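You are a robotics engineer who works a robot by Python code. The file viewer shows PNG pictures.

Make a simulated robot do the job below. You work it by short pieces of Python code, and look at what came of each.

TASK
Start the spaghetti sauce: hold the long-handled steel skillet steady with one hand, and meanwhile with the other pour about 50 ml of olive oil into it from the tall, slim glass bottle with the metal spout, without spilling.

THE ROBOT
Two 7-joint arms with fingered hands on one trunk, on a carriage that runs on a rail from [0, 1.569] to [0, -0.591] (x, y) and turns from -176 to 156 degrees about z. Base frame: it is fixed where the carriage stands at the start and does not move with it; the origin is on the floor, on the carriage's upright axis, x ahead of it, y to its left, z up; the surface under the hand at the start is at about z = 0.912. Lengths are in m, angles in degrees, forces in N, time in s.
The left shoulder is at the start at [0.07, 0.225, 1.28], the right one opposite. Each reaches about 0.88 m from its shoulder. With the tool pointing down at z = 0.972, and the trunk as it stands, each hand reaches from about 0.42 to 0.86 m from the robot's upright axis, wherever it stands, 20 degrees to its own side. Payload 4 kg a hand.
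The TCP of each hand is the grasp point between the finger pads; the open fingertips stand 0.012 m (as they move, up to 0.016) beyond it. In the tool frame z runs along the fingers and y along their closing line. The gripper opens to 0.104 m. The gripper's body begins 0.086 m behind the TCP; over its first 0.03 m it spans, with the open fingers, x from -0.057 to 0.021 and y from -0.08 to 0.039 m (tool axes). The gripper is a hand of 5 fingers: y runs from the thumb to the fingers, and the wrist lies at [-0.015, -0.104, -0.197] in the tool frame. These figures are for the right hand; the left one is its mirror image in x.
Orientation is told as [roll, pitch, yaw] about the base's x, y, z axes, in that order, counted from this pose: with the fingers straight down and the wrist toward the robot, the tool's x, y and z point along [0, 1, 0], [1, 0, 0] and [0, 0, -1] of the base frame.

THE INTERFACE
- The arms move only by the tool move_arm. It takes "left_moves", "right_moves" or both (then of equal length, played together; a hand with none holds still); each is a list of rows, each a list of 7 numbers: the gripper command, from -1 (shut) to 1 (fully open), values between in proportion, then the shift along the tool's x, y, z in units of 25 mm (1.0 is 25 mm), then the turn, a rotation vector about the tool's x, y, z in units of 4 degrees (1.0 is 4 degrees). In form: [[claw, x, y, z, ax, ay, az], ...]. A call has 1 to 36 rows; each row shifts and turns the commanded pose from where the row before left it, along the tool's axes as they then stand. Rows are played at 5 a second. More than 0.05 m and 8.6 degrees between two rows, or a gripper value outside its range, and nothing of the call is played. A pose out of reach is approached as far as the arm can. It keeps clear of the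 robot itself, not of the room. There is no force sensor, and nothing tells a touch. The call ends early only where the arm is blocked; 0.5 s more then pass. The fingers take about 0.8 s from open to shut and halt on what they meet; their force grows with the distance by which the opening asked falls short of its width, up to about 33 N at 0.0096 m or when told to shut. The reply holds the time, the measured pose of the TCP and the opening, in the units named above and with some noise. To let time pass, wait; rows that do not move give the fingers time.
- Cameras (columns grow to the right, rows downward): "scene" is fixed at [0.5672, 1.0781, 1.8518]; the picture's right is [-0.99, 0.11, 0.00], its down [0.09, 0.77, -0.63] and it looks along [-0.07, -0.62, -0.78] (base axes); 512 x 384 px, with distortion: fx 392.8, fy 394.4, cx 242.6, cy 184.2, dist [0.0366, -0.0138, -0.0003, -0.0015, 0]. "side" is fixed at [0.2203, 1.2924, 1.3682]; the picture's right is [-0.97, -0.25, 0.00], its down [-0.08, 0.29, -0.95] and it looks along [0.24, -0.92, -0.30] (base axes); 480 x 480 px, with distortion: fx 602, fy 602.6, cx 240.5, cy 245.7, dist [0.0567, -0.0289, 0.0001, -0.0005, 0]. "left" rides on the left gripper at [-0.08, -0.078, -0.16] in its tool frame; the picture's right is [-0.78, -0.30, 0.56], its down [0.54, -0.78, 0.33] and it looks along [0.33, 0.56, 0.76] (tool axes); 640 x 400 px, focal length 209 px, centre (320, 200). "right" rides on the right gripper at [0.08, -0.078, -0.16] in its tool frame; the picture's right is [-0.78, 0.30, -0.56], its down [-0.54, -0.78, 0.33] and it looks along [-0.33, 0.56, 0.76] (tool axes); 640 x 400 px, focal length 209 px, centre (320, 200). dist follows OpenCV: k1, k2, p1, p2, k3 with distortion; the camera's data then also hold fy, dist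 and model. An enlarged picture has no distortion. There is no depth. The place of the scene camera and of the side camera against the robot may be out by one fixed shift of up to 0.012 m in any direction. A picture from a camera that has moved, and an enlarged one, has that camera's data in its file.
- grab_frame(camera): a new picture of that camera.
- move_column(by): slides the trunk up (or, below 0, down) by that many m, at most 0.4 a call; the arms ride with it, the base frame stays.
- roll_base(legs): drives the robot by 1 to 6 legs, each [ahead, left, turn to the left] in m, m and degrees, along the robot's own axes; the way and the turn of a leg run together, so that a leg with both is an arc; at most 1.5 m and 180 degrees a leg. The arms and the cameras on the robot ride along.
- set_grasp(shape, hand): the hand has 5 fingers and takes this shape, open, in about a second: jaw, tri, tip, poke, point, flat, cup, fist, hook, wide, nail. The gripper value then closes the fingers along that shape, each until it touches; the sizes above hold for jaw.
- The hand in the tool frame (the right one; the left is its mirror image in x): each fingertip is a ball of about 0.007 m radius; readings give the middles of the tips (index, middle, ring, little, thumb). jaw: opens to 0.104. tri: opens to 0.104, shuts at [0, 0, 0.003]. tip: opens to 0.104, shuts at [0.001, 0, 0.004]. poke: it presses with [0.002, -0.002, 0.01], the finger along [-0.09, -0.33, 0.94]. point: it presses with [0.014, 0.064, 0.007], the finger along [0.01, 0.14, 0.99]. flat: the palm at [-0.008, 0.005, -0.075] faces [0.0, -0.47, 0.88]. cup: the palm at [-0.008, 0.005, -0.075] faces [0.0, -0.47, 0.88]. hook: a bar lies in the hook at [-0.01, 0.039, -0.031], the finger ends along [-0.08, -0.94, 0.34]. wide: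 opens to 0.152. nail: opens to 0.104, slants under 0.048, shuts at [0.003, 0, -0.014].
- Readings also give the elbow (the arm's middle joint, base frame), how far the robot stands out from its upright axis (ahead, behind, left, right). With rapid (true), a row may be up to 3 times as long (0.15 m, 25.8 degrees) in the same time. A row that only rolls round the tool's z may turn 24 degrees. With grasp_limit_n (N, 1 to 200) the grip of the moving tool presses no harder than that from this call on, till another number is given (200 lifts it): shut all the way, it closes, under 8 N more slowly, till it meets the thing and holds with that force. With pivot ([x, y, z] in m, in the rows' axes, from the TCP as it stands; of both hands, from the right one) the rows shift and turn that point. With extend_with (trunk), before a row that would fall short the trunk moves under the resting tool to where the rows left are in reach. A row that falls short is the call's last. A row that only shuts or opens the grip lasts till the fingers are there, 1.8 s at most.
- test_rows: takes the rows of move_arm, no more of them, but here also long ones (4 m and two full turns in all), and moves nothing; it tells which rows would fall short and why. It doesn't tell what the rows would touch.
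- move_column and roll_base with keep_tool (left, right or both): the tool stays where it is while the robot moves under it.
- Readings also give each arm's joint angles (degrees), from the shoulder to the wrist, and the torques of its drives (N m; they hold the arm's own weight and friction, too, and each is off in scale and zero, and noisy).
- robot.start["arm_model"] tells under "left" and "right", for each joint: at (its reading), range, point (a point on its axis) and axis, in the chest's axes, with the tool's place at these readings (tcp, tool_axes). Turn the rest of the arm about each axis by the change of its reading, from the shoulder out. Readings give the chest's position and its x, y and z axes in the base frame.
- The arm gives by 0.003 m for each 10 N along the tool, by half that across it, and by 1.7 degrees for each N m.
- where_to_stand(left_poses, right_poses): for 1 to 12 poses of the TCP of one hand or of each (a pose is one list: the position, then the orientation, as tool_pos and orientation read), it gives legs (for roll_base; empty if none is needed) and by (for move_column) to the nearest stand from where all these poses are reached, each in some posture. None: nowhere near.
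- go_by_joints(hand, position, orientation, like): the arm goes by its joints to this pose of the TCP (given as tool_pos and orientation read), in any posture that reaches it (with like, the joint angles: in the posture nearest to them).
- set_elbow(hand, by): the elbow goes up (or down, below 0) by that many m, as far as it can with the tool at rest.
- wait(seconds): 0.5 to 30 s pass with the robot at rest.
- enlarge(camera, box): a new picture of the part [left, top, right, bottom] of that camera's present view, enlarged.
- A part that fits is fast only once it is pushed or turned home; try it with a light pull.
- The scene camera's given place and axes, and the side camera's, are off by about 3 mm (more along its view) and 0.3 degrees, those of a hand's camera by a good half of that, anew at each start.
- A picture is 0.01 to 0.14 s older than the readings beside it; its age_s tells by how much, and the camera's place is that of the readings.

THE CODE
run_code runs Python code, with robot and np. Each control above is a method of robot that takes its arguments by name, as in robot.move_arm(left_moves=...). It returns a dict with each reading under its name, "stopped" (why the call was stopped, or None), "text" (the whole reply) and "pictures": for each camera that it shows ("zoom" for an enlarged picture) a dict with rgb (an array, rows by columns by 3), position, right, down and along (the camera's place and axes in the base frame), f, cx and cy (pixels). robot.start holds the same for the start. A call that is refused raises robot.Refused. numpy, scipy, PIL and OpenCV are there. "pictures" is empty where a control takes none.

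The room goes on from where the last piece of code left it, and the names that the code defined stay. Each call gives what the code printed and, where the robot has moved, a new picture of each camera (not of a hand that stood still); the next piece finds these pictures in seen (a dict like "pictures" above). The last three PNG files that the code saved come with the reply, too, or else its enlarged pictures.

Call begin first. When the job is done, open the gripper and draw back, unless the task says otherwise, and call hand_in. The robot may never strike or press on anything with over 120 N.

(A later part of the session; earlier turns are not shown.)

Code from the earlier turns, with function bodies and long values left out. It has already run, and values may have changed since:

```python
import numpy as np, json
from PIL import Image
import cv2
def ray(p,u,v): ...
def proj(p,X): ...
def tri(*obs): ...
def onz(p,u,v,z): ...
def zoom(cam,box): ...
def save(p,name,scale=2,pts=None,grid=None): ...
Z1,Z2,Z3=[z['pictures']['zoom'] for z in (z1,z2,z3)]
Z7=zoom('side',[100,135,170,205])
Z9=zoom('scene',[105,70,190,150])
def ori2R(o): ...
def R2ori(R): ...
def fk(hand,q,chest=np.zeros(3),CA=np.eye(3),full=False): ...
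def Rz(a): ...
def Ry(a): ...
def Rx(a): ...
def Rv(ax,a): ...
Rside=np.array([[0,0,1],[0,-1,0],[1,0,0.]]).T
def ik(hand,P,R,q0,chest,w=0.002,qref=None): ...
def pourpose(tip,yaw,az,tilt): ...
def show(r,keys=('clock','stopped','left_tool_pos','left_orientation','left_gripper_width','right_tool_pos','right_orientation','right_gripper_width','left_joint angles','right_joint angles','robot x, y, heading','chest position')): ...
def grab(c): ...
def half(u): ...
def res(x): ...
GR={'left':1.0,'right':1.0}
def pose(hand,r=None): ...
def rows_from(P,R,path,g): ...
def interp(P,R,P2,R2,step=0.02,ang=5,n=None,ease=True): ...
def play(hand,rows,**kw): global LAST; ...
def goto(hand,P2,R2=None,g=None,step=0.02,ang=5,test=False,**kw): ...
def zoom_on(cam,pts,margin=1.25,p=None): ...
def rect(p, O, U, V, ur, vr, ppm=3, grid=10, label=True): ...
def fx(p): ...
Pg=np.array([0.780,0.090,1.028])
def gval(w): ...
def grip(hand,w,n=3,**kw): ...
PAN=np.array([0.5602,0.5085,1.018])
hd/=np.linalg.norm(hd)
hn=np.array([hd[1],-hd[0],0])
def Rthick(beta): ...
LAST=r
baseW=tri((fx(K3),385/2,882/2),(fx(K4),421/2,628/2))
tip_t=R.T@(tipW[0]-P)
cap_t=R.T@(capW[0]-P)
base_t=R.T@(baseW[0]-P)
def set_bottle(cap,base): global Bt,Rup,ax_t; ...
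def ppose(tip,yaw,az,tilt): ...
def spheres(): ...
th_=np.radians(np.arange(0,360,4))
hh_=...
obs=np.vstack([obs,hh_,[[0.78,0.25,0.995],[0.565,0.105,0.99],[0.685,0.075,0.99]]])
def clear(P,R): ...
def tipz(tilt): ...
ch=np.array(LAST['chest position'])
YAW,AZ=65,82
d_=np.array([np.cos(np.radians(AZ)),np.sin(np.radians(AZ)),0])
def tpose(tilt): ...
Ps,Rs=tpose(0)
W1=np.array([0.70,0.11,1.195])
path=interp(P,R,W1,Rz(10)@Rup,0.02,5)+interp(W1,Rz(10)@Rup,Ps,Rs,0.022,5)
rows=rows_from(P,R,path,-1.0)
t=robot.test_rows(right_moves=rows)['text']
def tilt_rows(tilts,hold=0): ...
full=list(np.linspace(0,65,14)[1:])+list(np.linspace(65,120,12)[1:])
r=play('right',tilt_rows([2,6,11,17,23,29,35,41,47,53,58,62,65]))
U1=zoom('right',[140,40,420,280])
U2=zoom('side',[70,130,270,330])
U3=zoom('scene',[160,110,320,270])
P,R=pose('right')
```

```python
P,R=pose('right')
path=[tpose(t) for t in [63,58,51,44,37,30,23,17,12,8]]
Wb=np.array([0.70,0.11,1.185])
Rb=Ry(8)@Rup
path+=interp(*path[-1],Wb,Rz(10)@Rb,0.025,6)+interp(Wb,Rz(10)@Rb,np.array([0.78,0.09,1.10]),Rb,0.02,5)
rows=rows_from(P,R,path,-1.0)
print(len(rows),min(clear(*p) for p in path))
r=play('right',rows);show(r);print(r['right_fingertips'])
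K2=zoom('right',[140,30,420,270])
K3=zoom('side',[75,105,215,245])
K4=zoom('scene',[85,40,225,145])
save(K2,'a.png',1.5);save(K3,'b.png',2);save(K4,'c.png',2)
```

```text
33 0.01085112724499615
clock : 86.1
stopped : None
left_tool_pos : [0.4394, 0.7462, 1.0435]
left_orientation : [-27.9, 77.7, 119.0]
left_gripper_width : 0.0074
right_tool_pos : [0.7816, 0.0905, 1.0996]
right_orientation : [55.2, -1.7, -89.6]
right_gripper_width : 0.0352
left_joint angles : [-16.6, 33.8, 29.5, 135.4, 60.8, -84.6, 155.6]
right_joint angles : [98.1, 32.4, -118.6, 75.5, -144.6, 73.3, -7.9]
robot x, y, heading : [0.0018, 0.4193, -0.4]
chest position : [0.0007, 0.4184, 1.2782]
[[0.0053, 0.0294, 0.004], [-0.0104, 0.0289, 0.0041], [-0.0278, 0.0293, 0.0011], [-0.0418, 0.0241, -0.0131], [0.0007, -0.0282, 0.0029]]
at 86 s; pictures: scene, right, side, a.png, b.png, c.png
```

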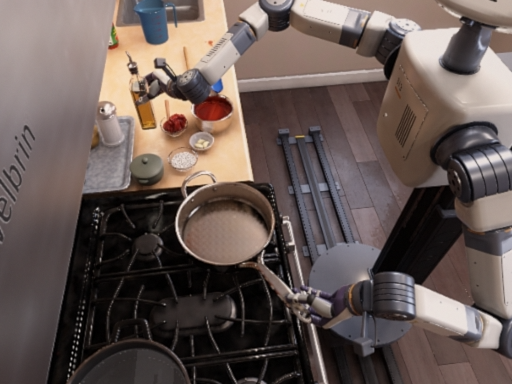

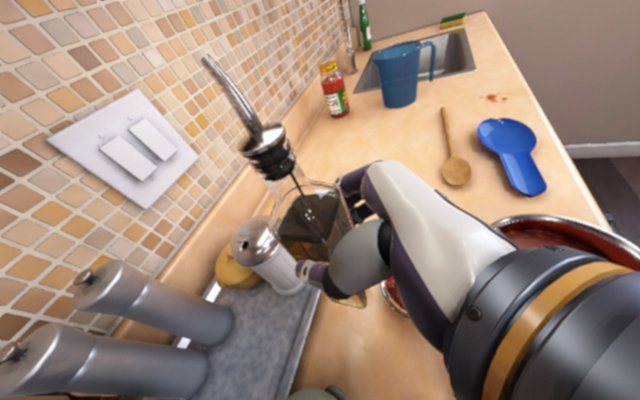

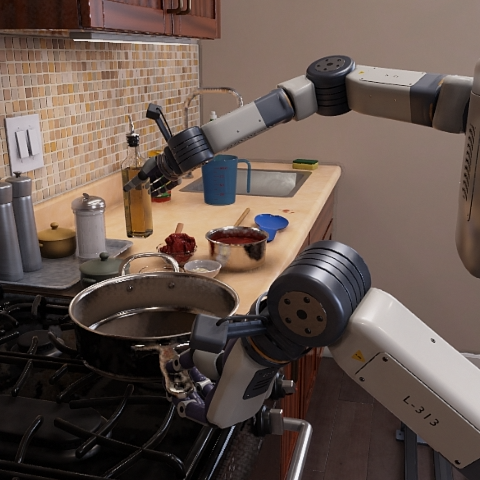

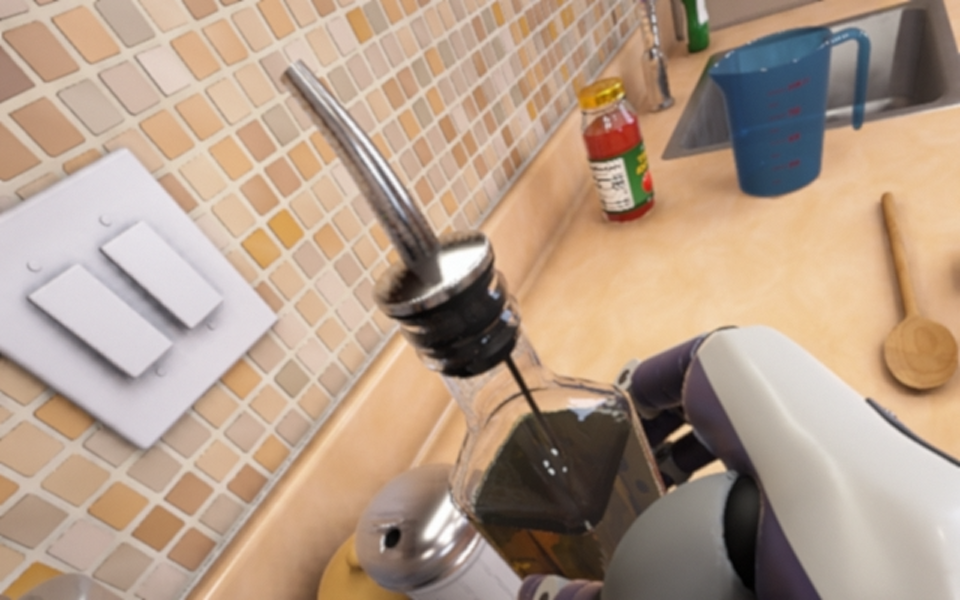

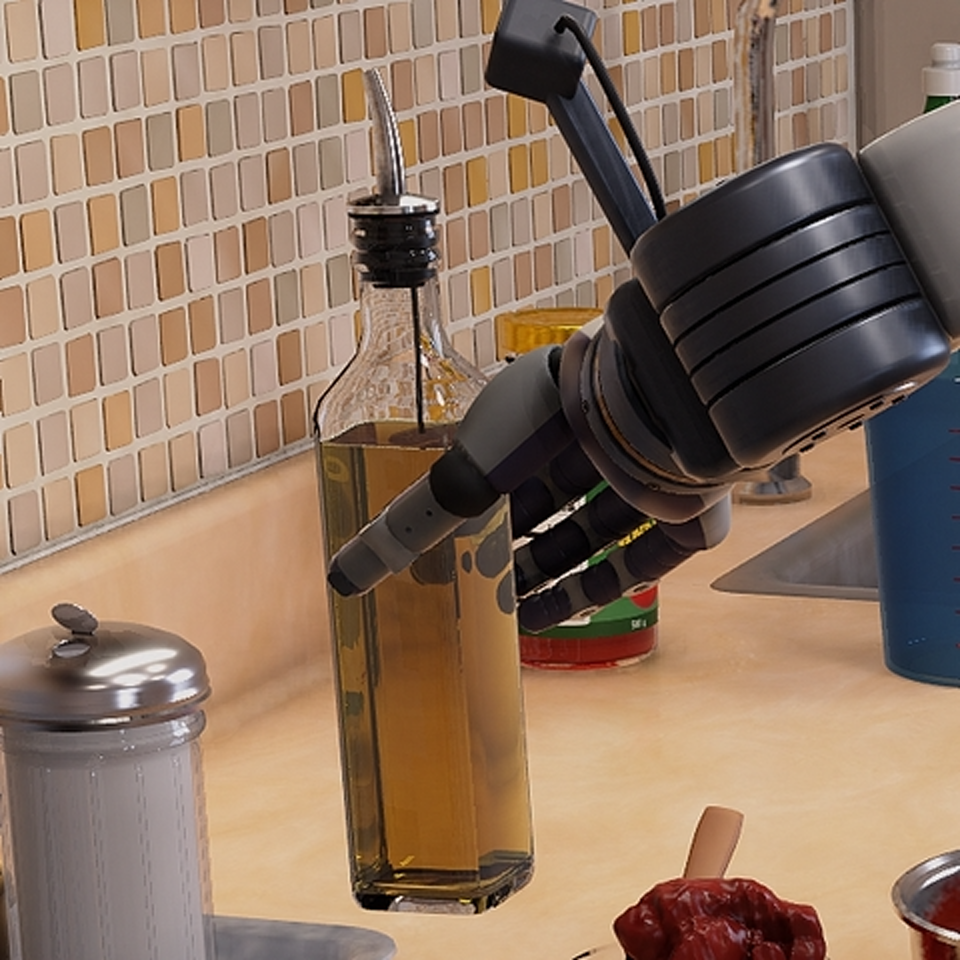

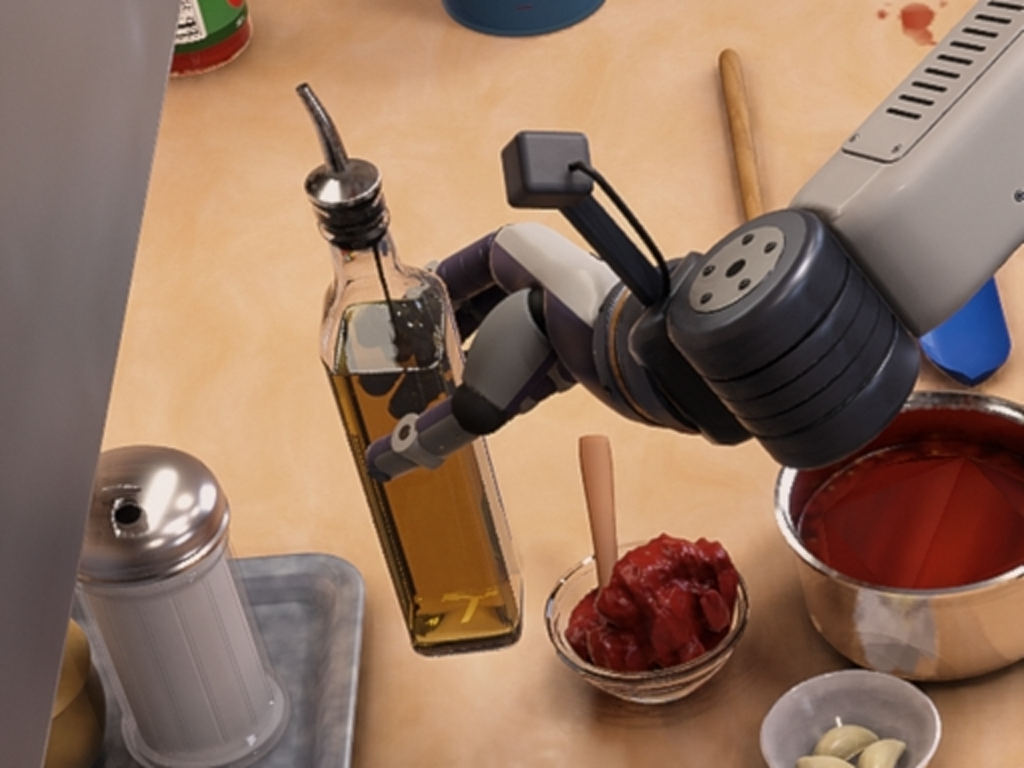

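```python
def measure(tip_obs,cap_obs,base_obs):
    global tip_t,cap_t,base_t
    tW=tri(*tip_obs);cW=tri(*cap_obs);bW=tri(*base_obs)
    print(tW,cW,bW)
    P,R=pose('right')
    tip_t,cap_t,base_t=[R.T@(w[0]-P) for w in (tW,cW,bW)]
    set_bottle(cap_t,base_t)
    a=R@ax_t
    print('tool',tip_t,cap_t,base_t,'len',np.linalg.norm(cap_t-base_t),'lean x,y deg',np.degrees(np.arcsin(a[:2])),'pitch',np.degrees(np.arctan2(-ax_t[2],ax_t[0])))
measure([(K2,297/1.5,72/1.5),(fx(K3),371/2,71/2),(fx(K4),303/2,88/2)],[(K2,434/1.5,271/1.5),(fx(K3),393/2,200/2),(fx(K4),342/2,181/2)],[(fx(K3),444/2,893/2),(fx(K4),463/2,624/2)])
P,R=pose('right')
im=rect(fx(K3),P+[0,0.0235,0],[-1,0,0],[0,0,1],(-50,60),(-130,170),3)
im2=rect(fx(K4),P+[0,0.0235,0],[-1,0,0],[0,0,1],(-50,60),(-130,170),3)
im3=rect(fx(Z1),Pg+[0,0.0235,0],[-1,0,0],[0,0,1],(-50,60),(-130,170),3)
im4=rect(fx(Z2),Pg+[0,0.0235,0],[-1,0,0],[0,0,1],(-50,60),(-130,170),3)
Image.fromarray(np.hstack([im,im4,im2,im3])).save('a.png')
```

```text
(array([0.7823, 0.0876, 1.2462]), [0.0019, 0.0025, 0.0011]) (array([0.7771, 0.0881, 1.2062]), [0.001, 0.002, 0.0015]) (array([0.7709, 0.0943, 0.9844]), [0.0007, 0.0007])
tool [ 0.1206  0.0073 -0.083 ] [ 0.0849  0.0055 -0.0645] [-0.1005 -0.0073  0.0569] len 0.22197090022123317 lean x,y deg [ 1.5883 -1.5855] pitch 33.220217845384234
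at 86 s; pictures: a.png
```

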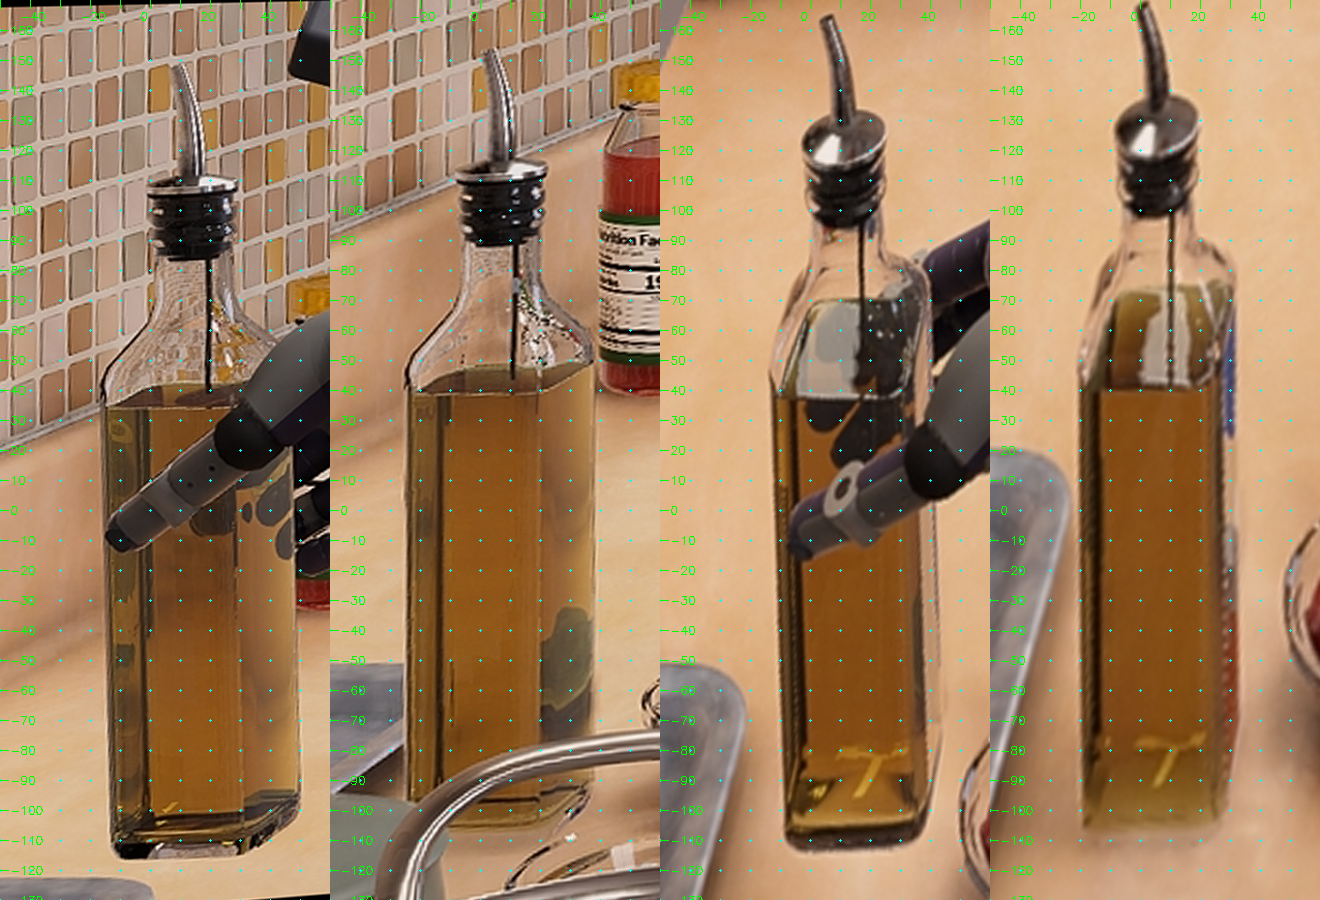

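```python
CAP0=np.array([0.781,0.091,1.1395])
Pd=CAP0-Rup@cap_t
print(Pd,R2ori(Rup))
r=goto('right',Pd+[0,0,0.015],Rup,g=-1.0,step=0.012)
Y0=zoom('side',[105,185,195,275])
r=goto('right',Pd+[0,0,-0.001],Rup,g=-1.0,step=0.003)
print(r['right_joint torques'])
Y1=zoom('side',[105,185,195,275])
Y2=zoom('scene',[105,70,190,150])
Y3=zoom('side',[100,135,170,205])
Image.fromarray(np.hstack([Y0['rgb'],Y1['rgb']])).save('a.png')
Image.fromarray(np.hstack([Y2['rgb'],Z9['rgb']])).save('b.png')
Image.fromarray(np.hstack([Y3['rgb'],Z7['rgb']])).save('c.png')
```

```text
[0.7885 0.0904 1.033 ] [ 56.7798  -3.2959 -90.    ]
right at [0.7878 0.0898 1.0475] [56.7, -3.1, -90.0] err [-0.0007 -0.0006 -0.0005] 0.21 w 0.0352 q [93.3, 28.4, -122.9, 70.0, -148.0, 70.5, -1.1] elbow [0.3739, 0.0457, 1.2849] t 87.7
right at [0.7877 0.0912 1.032 ] [56.7, -3.1, -90.0] err [-0.0008  0.0008 -0.    ] 0.21 w 0.0355 q [91.6, 27.7, -123.1, 68.7, -148.8, 70.0, 0.0] elbow [0.3762, 0.0477, 1.2765] t 89.5
[27.67, 1.05, 4.49, -3.73, -2.95, 0.55, 0.27]
at 90 s; pictures: scene, right, side, a.png, b.png, c.png
```

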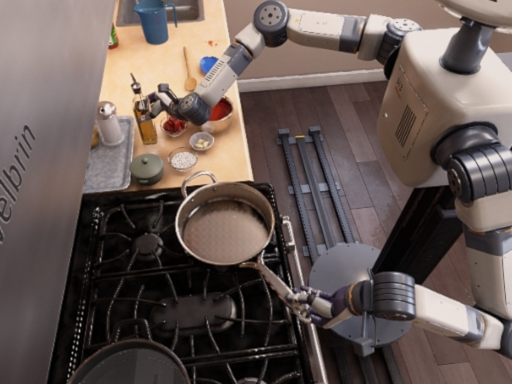

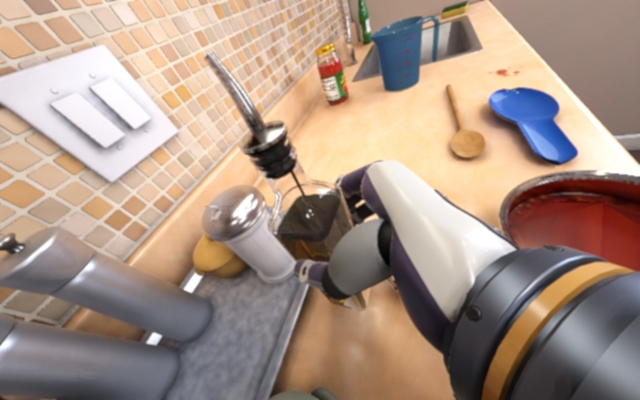

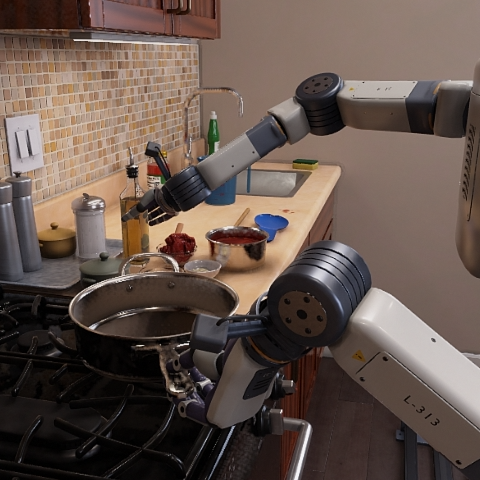

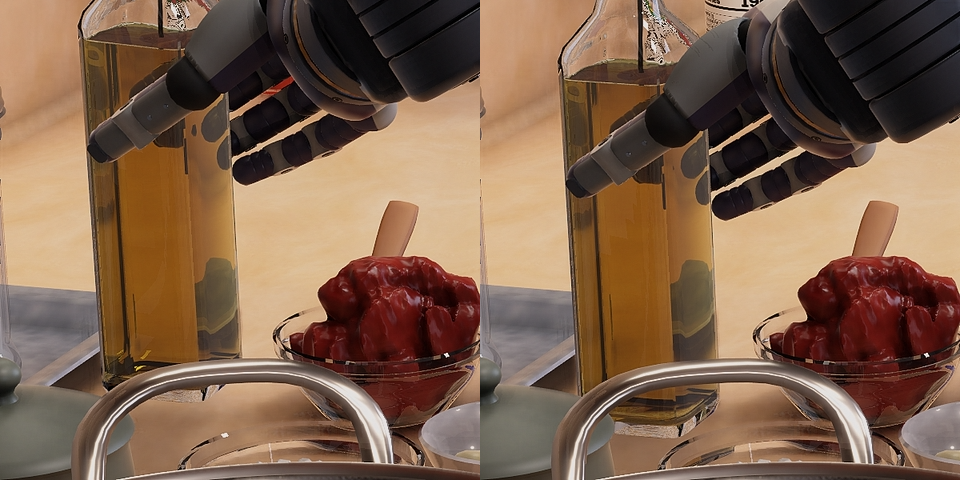

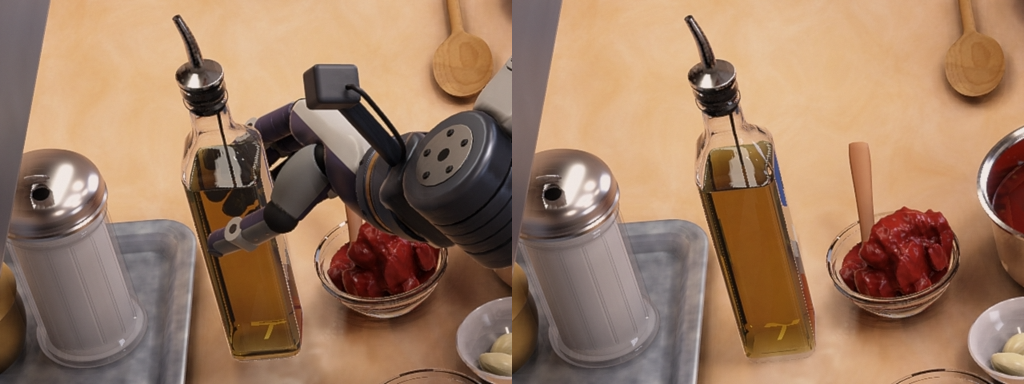

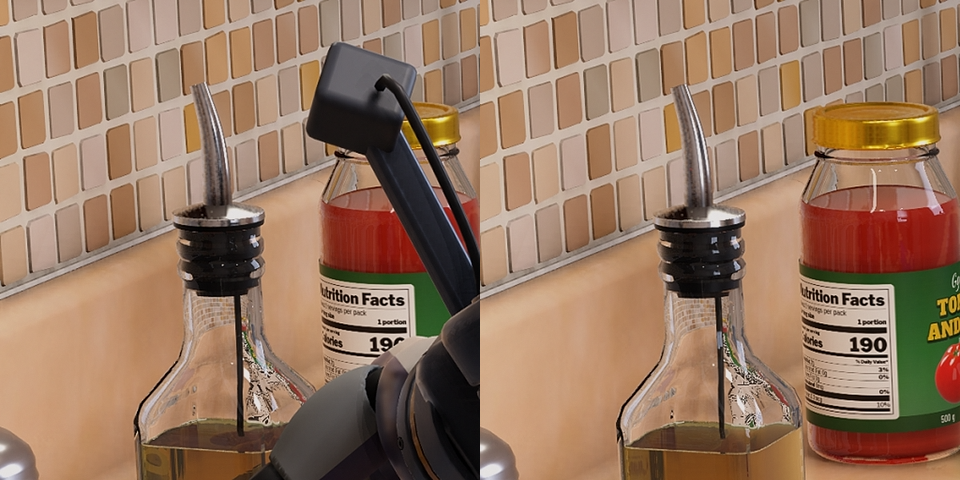

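```python
P,R=pose('right')
play('right',[[-1.0]+list(R.T@np.array([0,0,-0.0014])/0.025)+[0,0,0],[-1.0,0,0,0,0,0,0]])
GR['right']=gval(0.036)
r=grip('right',0.064,n=6)
Rg2=Ry(29)@Rside
Pg2=np.array([0.783,0.0905,1.014])
r=goto('right',Pg2,Rg2,step=0.005,ang=1.5)
P,R=pose('right');print(P+np.array(r['right_fingertips'])@R.T)
Y1=zoom('side',[105,185,195,275])
Y2=zoom('scene',[105,70,190,150])
Y3=zoom('right',[220,160,400,300])
```

```text
right width 0.0645 tips [[0.0061, 0.0392, 0.0044], [-0.0114, 0.0395, 0.0045], [-0.0274, 0.039, 0.0003], [-0.043, 0.0399, -0.0129], [-0.0001, -0.0392, 0.0036]] pos [0.7884, 0.0901, 1.0317] [57.0, -3.2, -90.1]
right at [0.7826 0.092  1.0137] [60.8, -0.2, -90.2] err [-0.0004  0.0015 -0.0003] 0.35 w 0.0645 q [88.9, 28.7, -122.9, 69.9, -153.6, 69.2, 7.9] elbow [0.3747, 0.0435, 1.2608] t 93.6
[[0.7893 0.0528 1.017 ]
 [0.7808 0.0525 1.0017]
 [0.7694 0.053  0.9898]
 [0.7502 0.0521 0.9826]
 [0.7858 0.1312 1.0117]]
at 94 s; pictures: scene, right, side, 156_zoom.png, 157_zoom.png, 158_zoom.png
```

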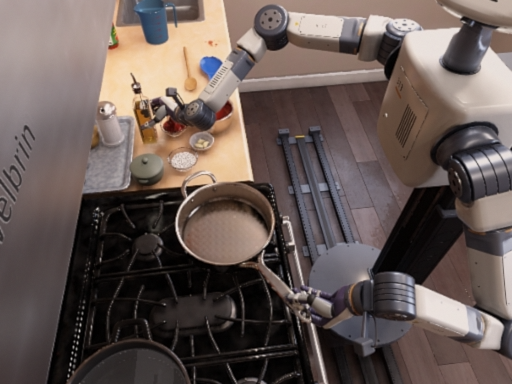

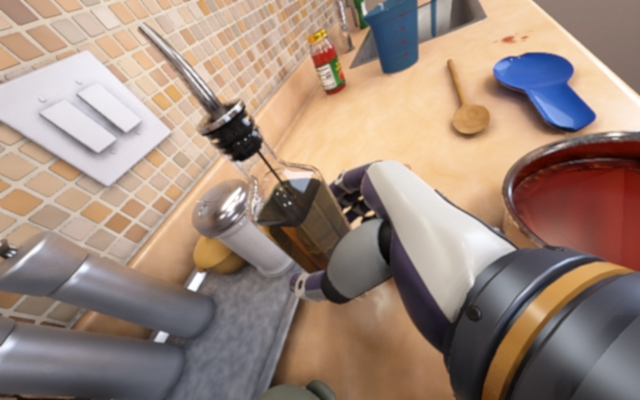

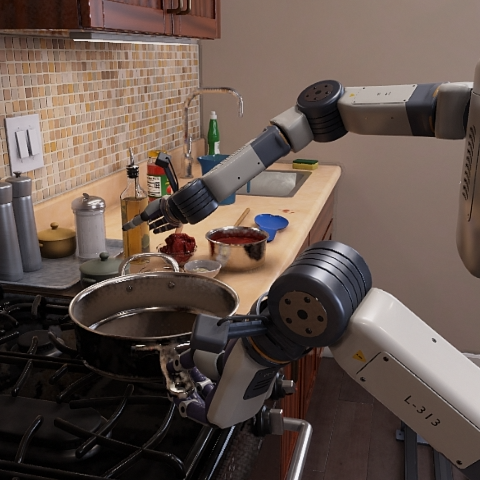

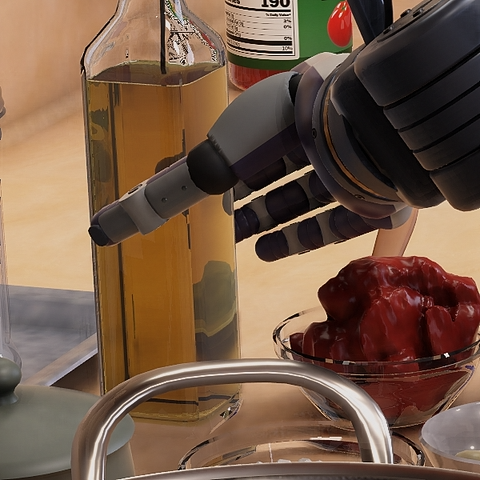

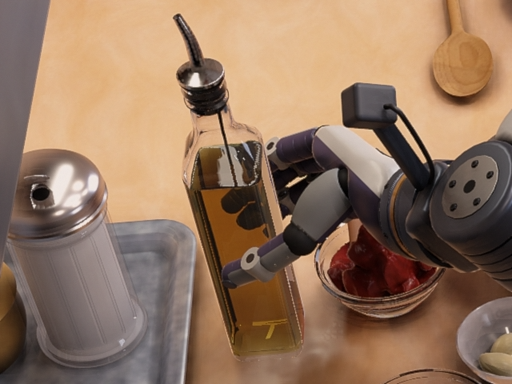

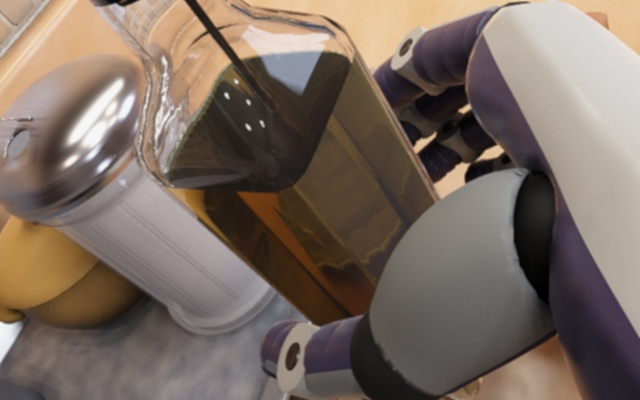

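```python
P,R=pose('right')
play('right',[[GR['right']]+list(R.T@np.array([-0.0025,-0.0013,0])/0.025)+[0,0,0]])
r=grip('right',0.044,n=4)
r=grip('right',0.0,n=3)
P_pick,R_pick=pose('right')
K0=zoom('right',[110,10,390,250])
r=goto('right',P_pick+[0,0,0.025],R_pick,step=0.008)
r=goto('right',P_pick+[-0.005,0,0.10],R_pick,step=0.018)
K2=zoom('right',[110,10,390,250])
K3=zoom('side',[75,95,215,235])
K4=zoom('scene',[85,35,225,140])
Image.fromarray(np.hstack([K0['rgb'],K2['rgb']])).save('a.png');save(K3,'b.png',2);save(K4,'c.png',2)
print(r['right_fingertips'])
```

```text
right width 0.0436 tips [[0.0057, 0.0296, 0.0037], [-0.0114, 0.0307, 0.0036], [-0.0277, 0.0295, 0.0002], [-0.0416, 0.0274, -0.0111], [0.0001, -0.0287, 0.0028]] pos [0.7803, 0.0907, 1.0139] [60.9, -0.3, -90.2]
right width 0.038 tips [[0.0052, 0.03, 0.0035], [-0.0103, 0.0298, 0.0039], [-0.0277, 0.0295, 0.0002], [-0.0418, 0.0267, -0.0118], [0.0004, -0.0266, 0.0035]] pos [0.7805, 0.0901, 1.0134] [60.9, -0.3, -90.1]
right at [0.7808 0.0895 1.038 ] [60.7, -0.2, -90.2] err [ 0.0003 -0.0006 -0.0004] 0.25 w 0.038 q [91.7, 30.4, -122.3, 73.0, -152.4, 70.6, 5.9] elbow [0.3689, 0.0329, 1.2777] t 98.4
right at [0.7741 0.0912 1.1143] [61.0, -0.2, -90.1] err [-0.0014  0.0011  0.0009] 0.14 w 0.038 q [99.4, 34.1, -120.0, 80.0, -148.8, 74.5, -0.1] elbow [0.3544, 0.0158, 1.3139] t 100.1
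[[0.0052, 0.03, 0.0035], [-0.0103, 0.0298, 0.0039], [-0.0277, 0.0295, 0.0002], [-0.0418, 0.0267, -0.0118], [-0.0006, -0.0274, 0.0023]]
at 100 s; pictures: scene, right, side, a.png, b.png, c.png
```

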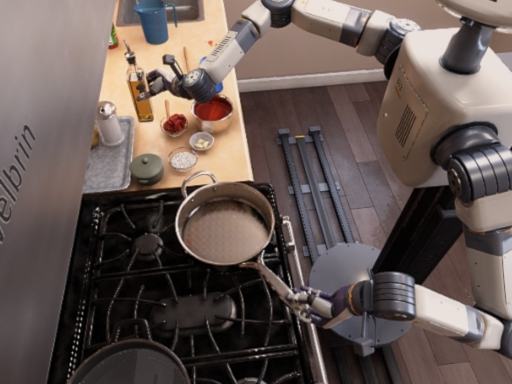

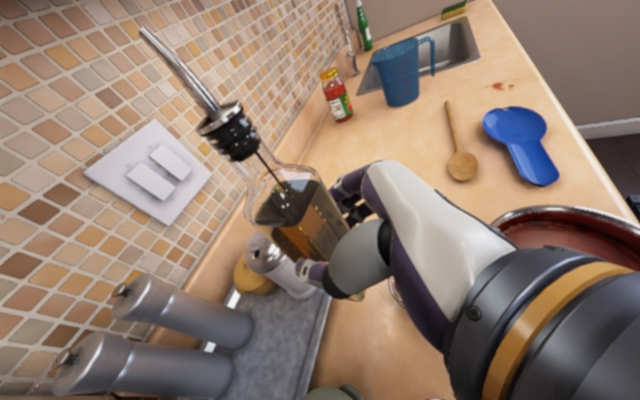

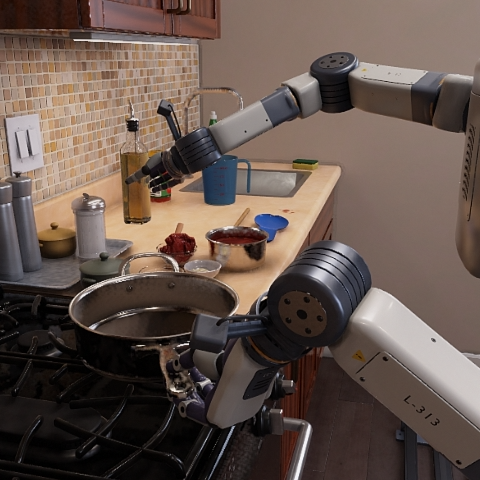

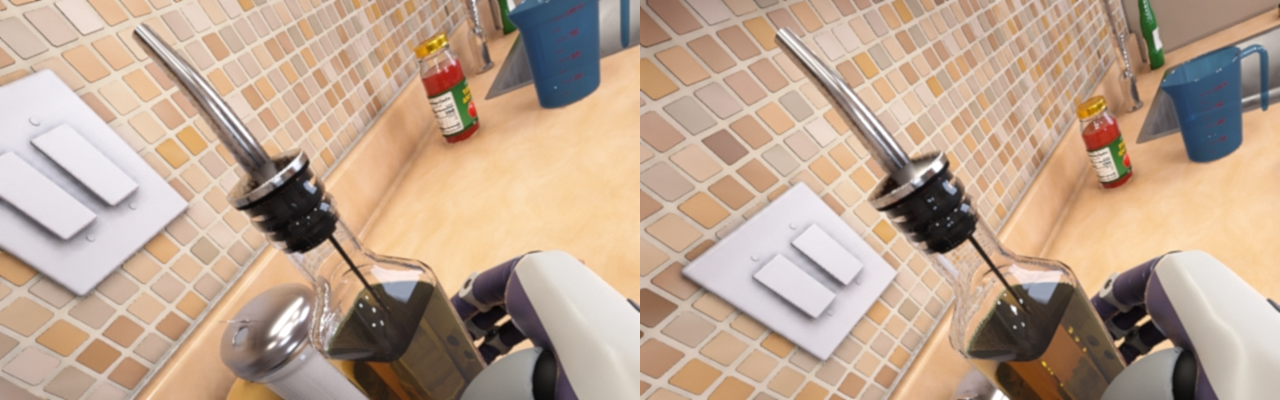

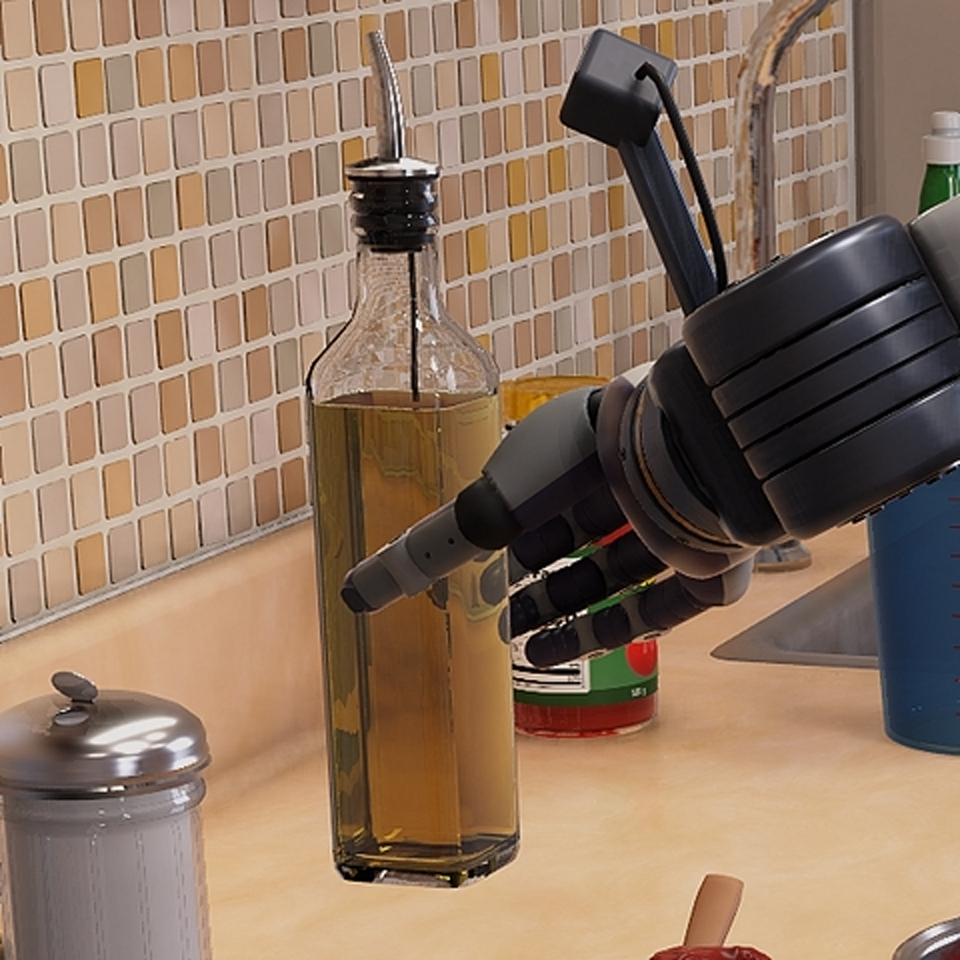

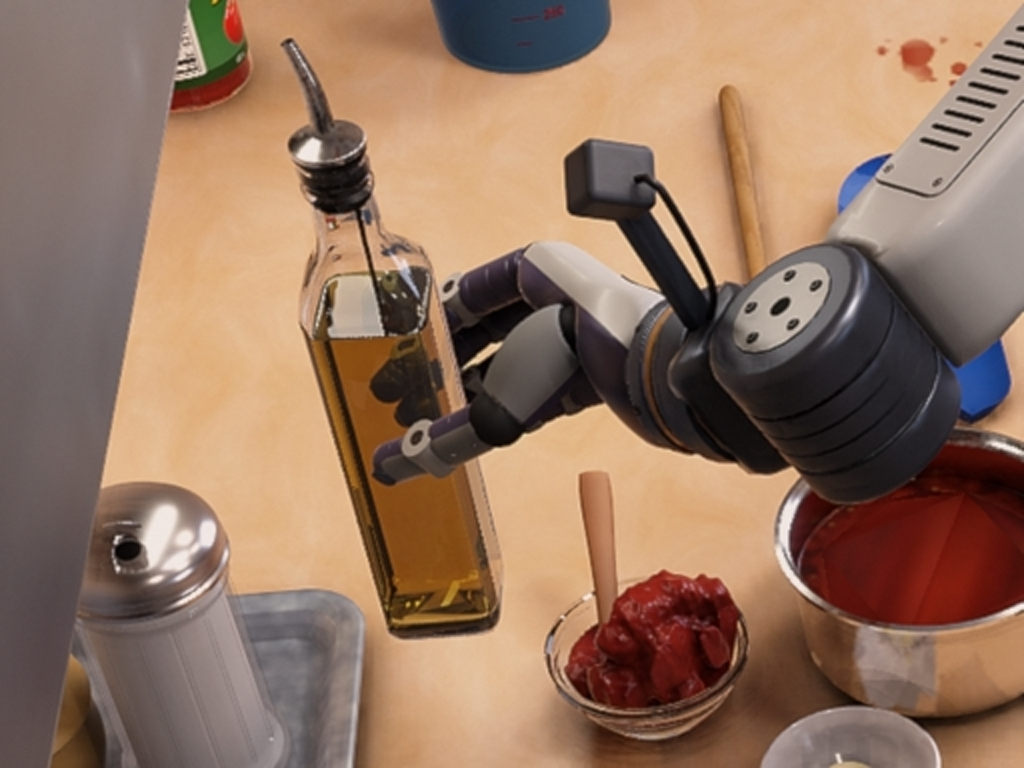

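```python
measure([(K2,140,32),(fx(K3),375/2,33/2),(fx(K4),288/2,43/2)],[(K2,268,178),(fx(K3),392/2,164/2),(fx(K4),327/2,141/2)],[(fx(K3),429/2,866/2),(fx(K4),440/2,607/2)])
YAW,AZ=58,85
d_=np.array([np.cos(np.radians(AZ)),np.sin(np.radians(AZ)),0])
def tipz(tilt): return np.interp(tilt,[0,30,60,75,90,105,120,130],[1.345,1.305,1.195,1.14,1.09,1.058,1.04,1.035])
print([(t,round(clear(*tpose(t)),3)) for t in (0,15,30,45,60,75,90,105,120,130)])
Ps,Rs=tpose(0)
P,R=pose('right')
W1=np.array([0.70,0.11,1.18]);
path=interp(P,R,W1,Rz(10)@Rup,0.02,5)+interp(W1,Rz(10)@Rup,Ps,Rs,0.022,5)
rows=rows_from(P,R,path,-1.0)
print(len(rows),min(clear(*p) for p in path))
t=robot.test_rows(right_moves=rows)['text'];print(t)
assert t.startswith('every row')
r=play('right',rows)
r=robot.wait(seconds=0.5);LAST=r
SBOX=[115,65,285,235]
V0s=zoom('side',[150,90,240,180]);V0f=zoom('side',SBOX)
V0r=zoom('right',[110,10,390,250]);V0P=pose('right')
t=robot.test_rows(right_moves=tilt_rows(list(np.linspace(0,65,14)[1:])+list(np.linspace(65,125,13)[1:])))['text'];print(t)
r=play('right',tilt_rows([2,6,11,17,23,29,35,41,47,53,58,62,65]));show(r)
U1=zoom('right',[110,10,390,250])
U2=zoom('side',[70,130,270,330])
P,R=pose('right');print('tip',P+R@tip_t,r['right_fingertips'])
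print(proj(U1,P+R@tip_t),proj(fx(U2),P+R@tip_t))
Image.fromarray(np.hstack([V0r['rgb'],U1['rgb']])).save('a.png');save(V0s,'b.png',2);save(U2,'c.png',1.5)
```

```text
(array([0.7795, 0.0878, 1.279 ]), [0.0028, 0.003, 0.0004]) (array([0.7756, 0.0879, 1.2387]), [0.0015, 0.0024, 0.0016]) (array([0.7747, 0.0942, 1.0159]), [0.0004, 0.0004])
tool [ 0.1467  0.004  -0.0751] [ 0.1095  0.0037 -0.0589] [-0.0858 -0.0034  0.0482] len 0.2228759644210646 lean x,y deg [ 0.236  -1.6187] pitch 28.761022590873946
[(0, np.float64(0.048)), (15, np.float64(0.054)), (30, np.float64(0.079)), (45, np.float64(0.084)), (60, np.float64(0.074)), (75, np.float64(0.062)), (90, np.float64(0.045)), (105, np.float64(0.041)), (120, np.float64(0.047)), (130, np.float64(0.045))]
24 0.04387867145331935
every row is in reach
right fingertips at the last pose, as now bent (base frame): [[0.579, 0.342, 1.183], [0.575, 0.335, 1.169], [0.569, 0.325, 1.156], [0.557, 0.313, 1.15], [0.529, 0.369, 1.178]]
every row is in reach
right fingertips at the last pose, as now bent (base frame): [[0.578, 0.339, 1.14], [0.574, 0.331, 1.156], [0.569, 0.327, 1.172], [0.558, 0.33, 1.187], [0.524, 0.325, 1.125]]
clock : 108.9
stopped : None
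left_tool_pos : [0.4389, 0.7459, 1.0424]
left_orientation : [-28.1, 77.6, 118.5]
left_gripper_width : 0.0074
right_tool_pos : [0.5455, 0.3112, 1.1113]
right_orientation : [-1.7, -24.9, -15.5]
right_gripper_width : 0.0369
left_joint angles : [-17.2, 34.0, 29.3, 135.2, 60.7, -83.7, 155.5]
right_joint angles : [124.6, 16.7, -132.4, 124.7, -133.4, 82.3, -48.1]
robot x, y, heading : [0.0018, 0.4193, -0.4]
chest position : [0.0007, 0.4196, 1.2804]
tip [0.5601 0.4616 1.1772] [[0.0051, 0.0299, 0.0039], [-0.0108, 0.0297, 0.0036], [-0.0281, 0.0285, -0.0002], [-0.0418, 0.0267, -0.0118], [0.0031, -0.0277, 0.0033]]
[134.4996  43.0634] [226.8476 143.3001]
at 109 s; pictures: scene, right, side, a.png, b.png, c.png
```

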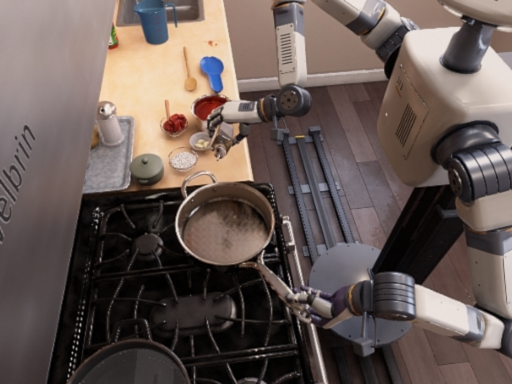

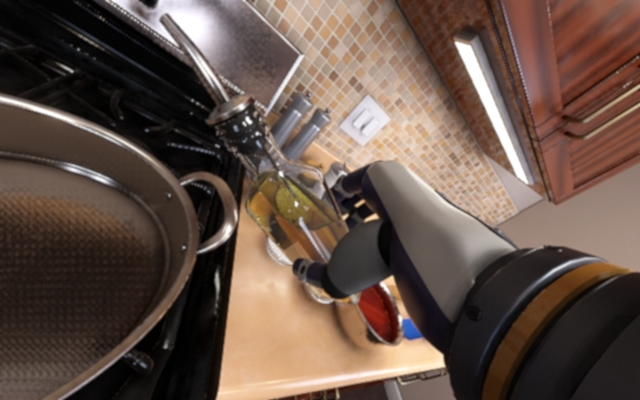

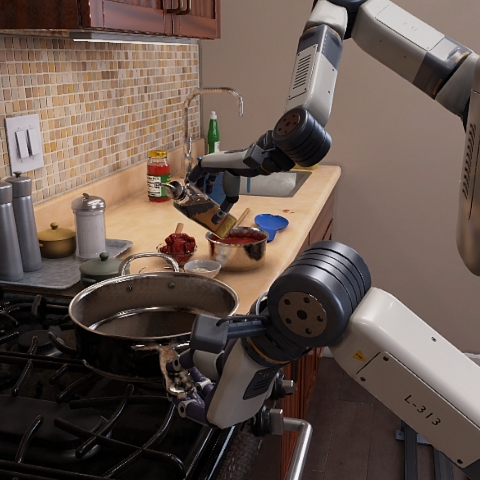

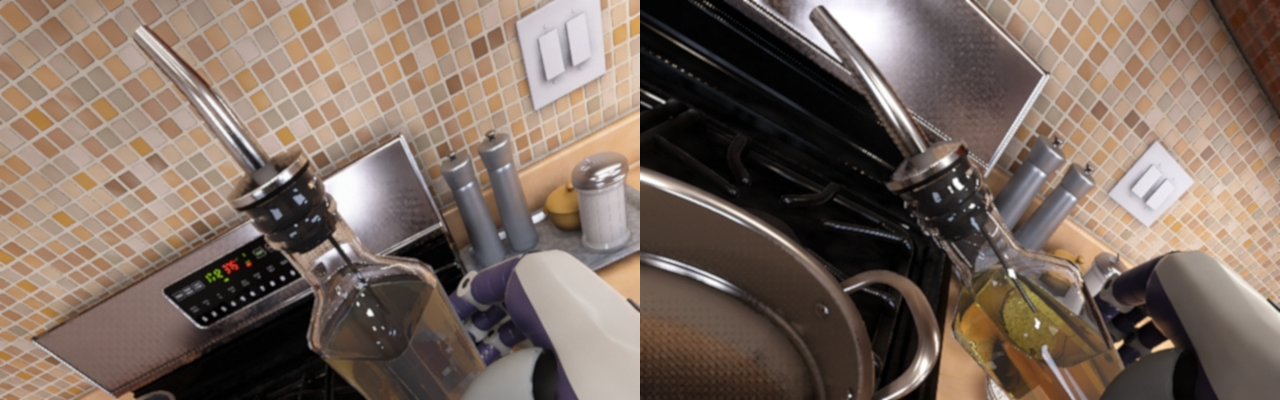

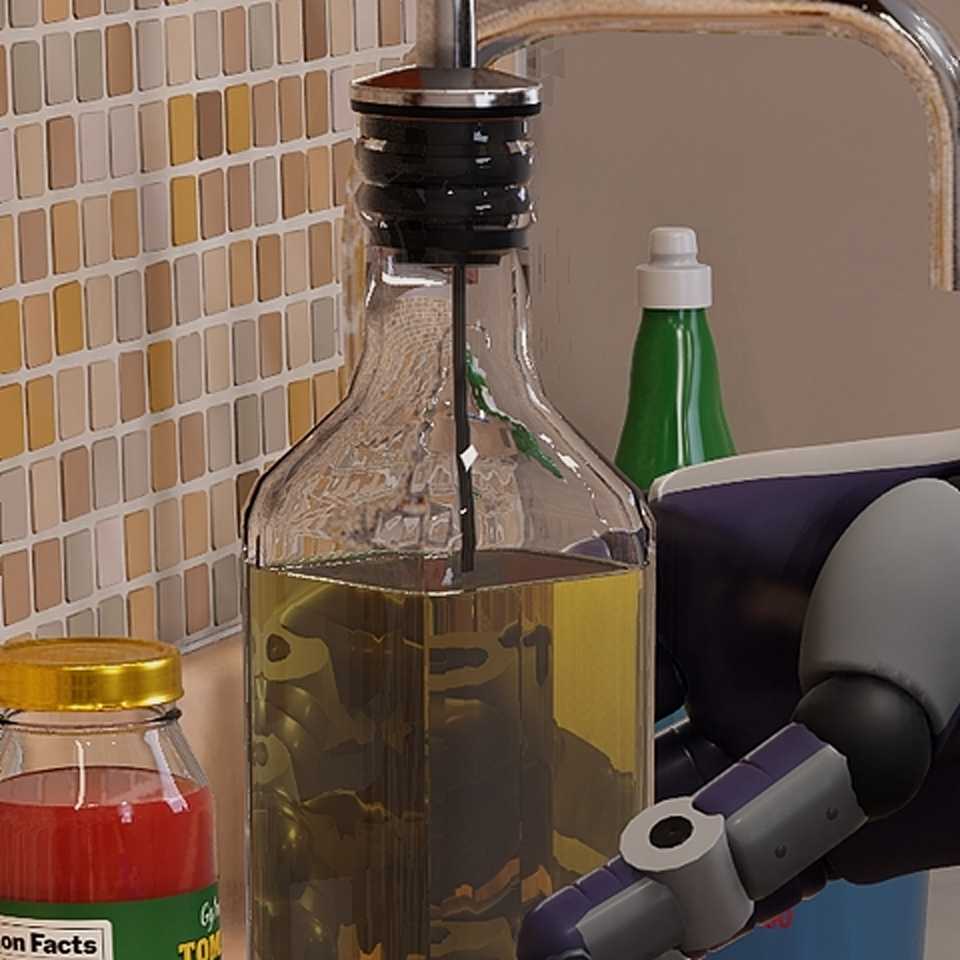

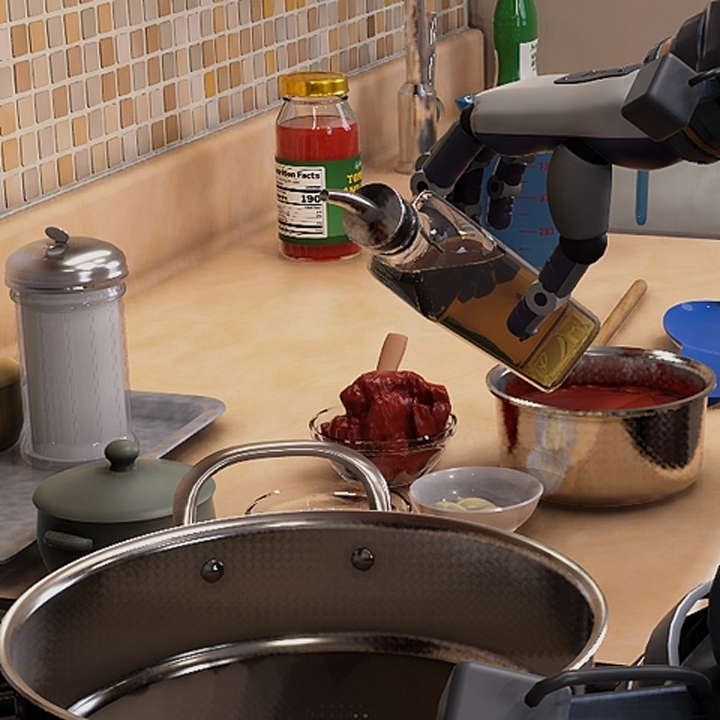

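```python
r=robot.wait(seconds=2.0);LAST=r
U3=zoom('right',[110,10,390,250])
print(r['right_fingertips'],r['right_gripper_width'],r['clock'])
Image.fromarray(np.hstack([U1['rgb'],U3['rgb']])).save('a.png')
```

```text
[[0.0051, 0.0299, 0.0039], [-0.0106, 0.0296, 0.0039], [-0.0286, 0.0292, 0.0009], [-0.0418, 0.0267, -0.0118], [0.0, -0.0283, 0.0032]] 0.0364 110.9
at 111 s; pictures: scene, side, a.png
```

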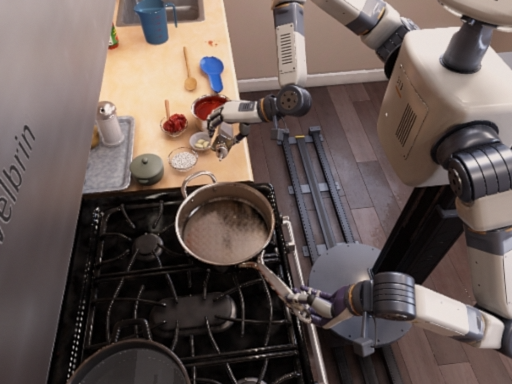

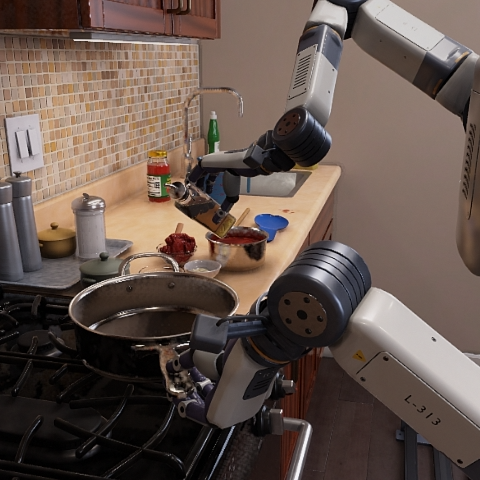

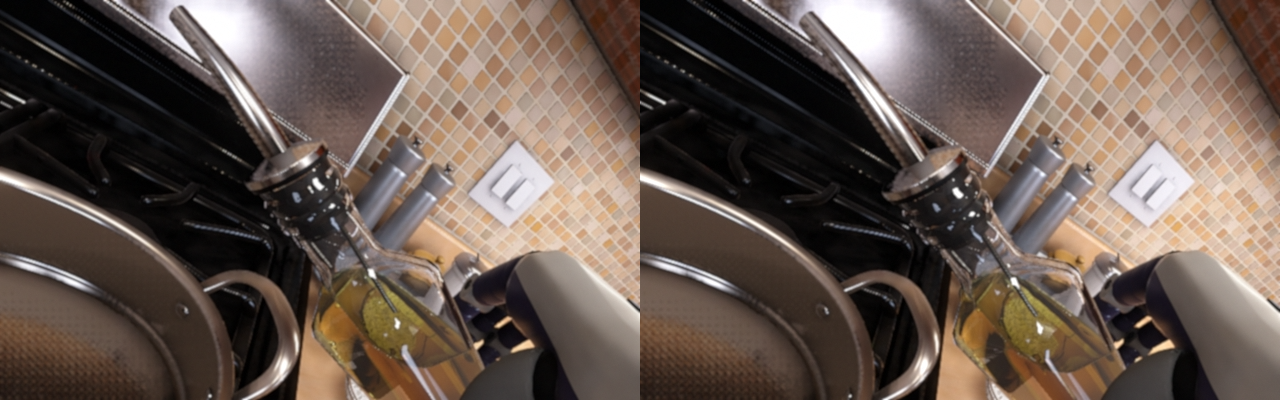

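```python
import time
def seq_rows(P,R,tilts):
    return rows_from(P,R,[tpose(t) for t in tilts],-1.0)
P,R=pose('right')
TOP=103
down=seq_rows(P,R,[68,73,79,85,91,97,101,TOP])
up=seq_rows(*tpose(TOP),[99,92,85,78,71,64,58,55,55,55,55])
r1=robot.move_arm(right_moves=down)
pics=r1['pictures']
if 'right' not in pics: pics={'right':grab('right')}
r2=robot.move_arm(right_moves=up);LAST=r2
print(r1['clock'],r2['clock'],r1['stopped'],r2['stopped'],list(pics))
P,R=pose('right',r1);print('tip',P+R@tip_t,r1['right_orientation'])
def upright():
    global LAST
    r=play('right',tilt_rows([51,45,38,31,24,17,11,6,2,0],hold=3))
    return r
r=upright();show(r)
V1s=zoom('side',[150,90,240,180]);V1r=zoom('right',[110,10,390,250]);M7=zoom('scene',[165,165,295,275])
save(pics['right'],'a.png',2)
Image.fromarray(np.hstack([cv2.resize(v['rgb'],None,fx=1.5,fy=1.5,interpolation=cv2.INTER_CUBIC) for v in (V0s,V1s)])).save('b.png')
save(M7,'c.png',1.5)
```

```text
112.8 115.5 None None ['right']
tip [0.5614 0.4632 1.0631] [-44.3, -26.3, 3.5]
clock : 118.2
stopped : None
left_tool_pos : [0.4388, 0.746, 1.0425]
left_orientation : [-28.1, 77.7, 118.7]
left_gripper_width : 0.0074
right_tool_pos : [0.5511, 0.3523, 1.1814]
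right_orientation : [61.3, -1.7, -32.1]
right_gripper_width : 0.0362
left_joint angles : [-17.3, 33.9, 29.2, 135.1, 60.6, -83.6, 155.3]
right_joint angles : [102.7, 48.7, -108.5, 132.3, -161.6, 62.6, -16.8]
robot x, y, heading : [0.0018, 0.4193, -0.4]
chest position : [0.0006, 0.4196, 1.2823]
at 118 s; pictures: scene, right, side, a.png, b.png, c.png
```

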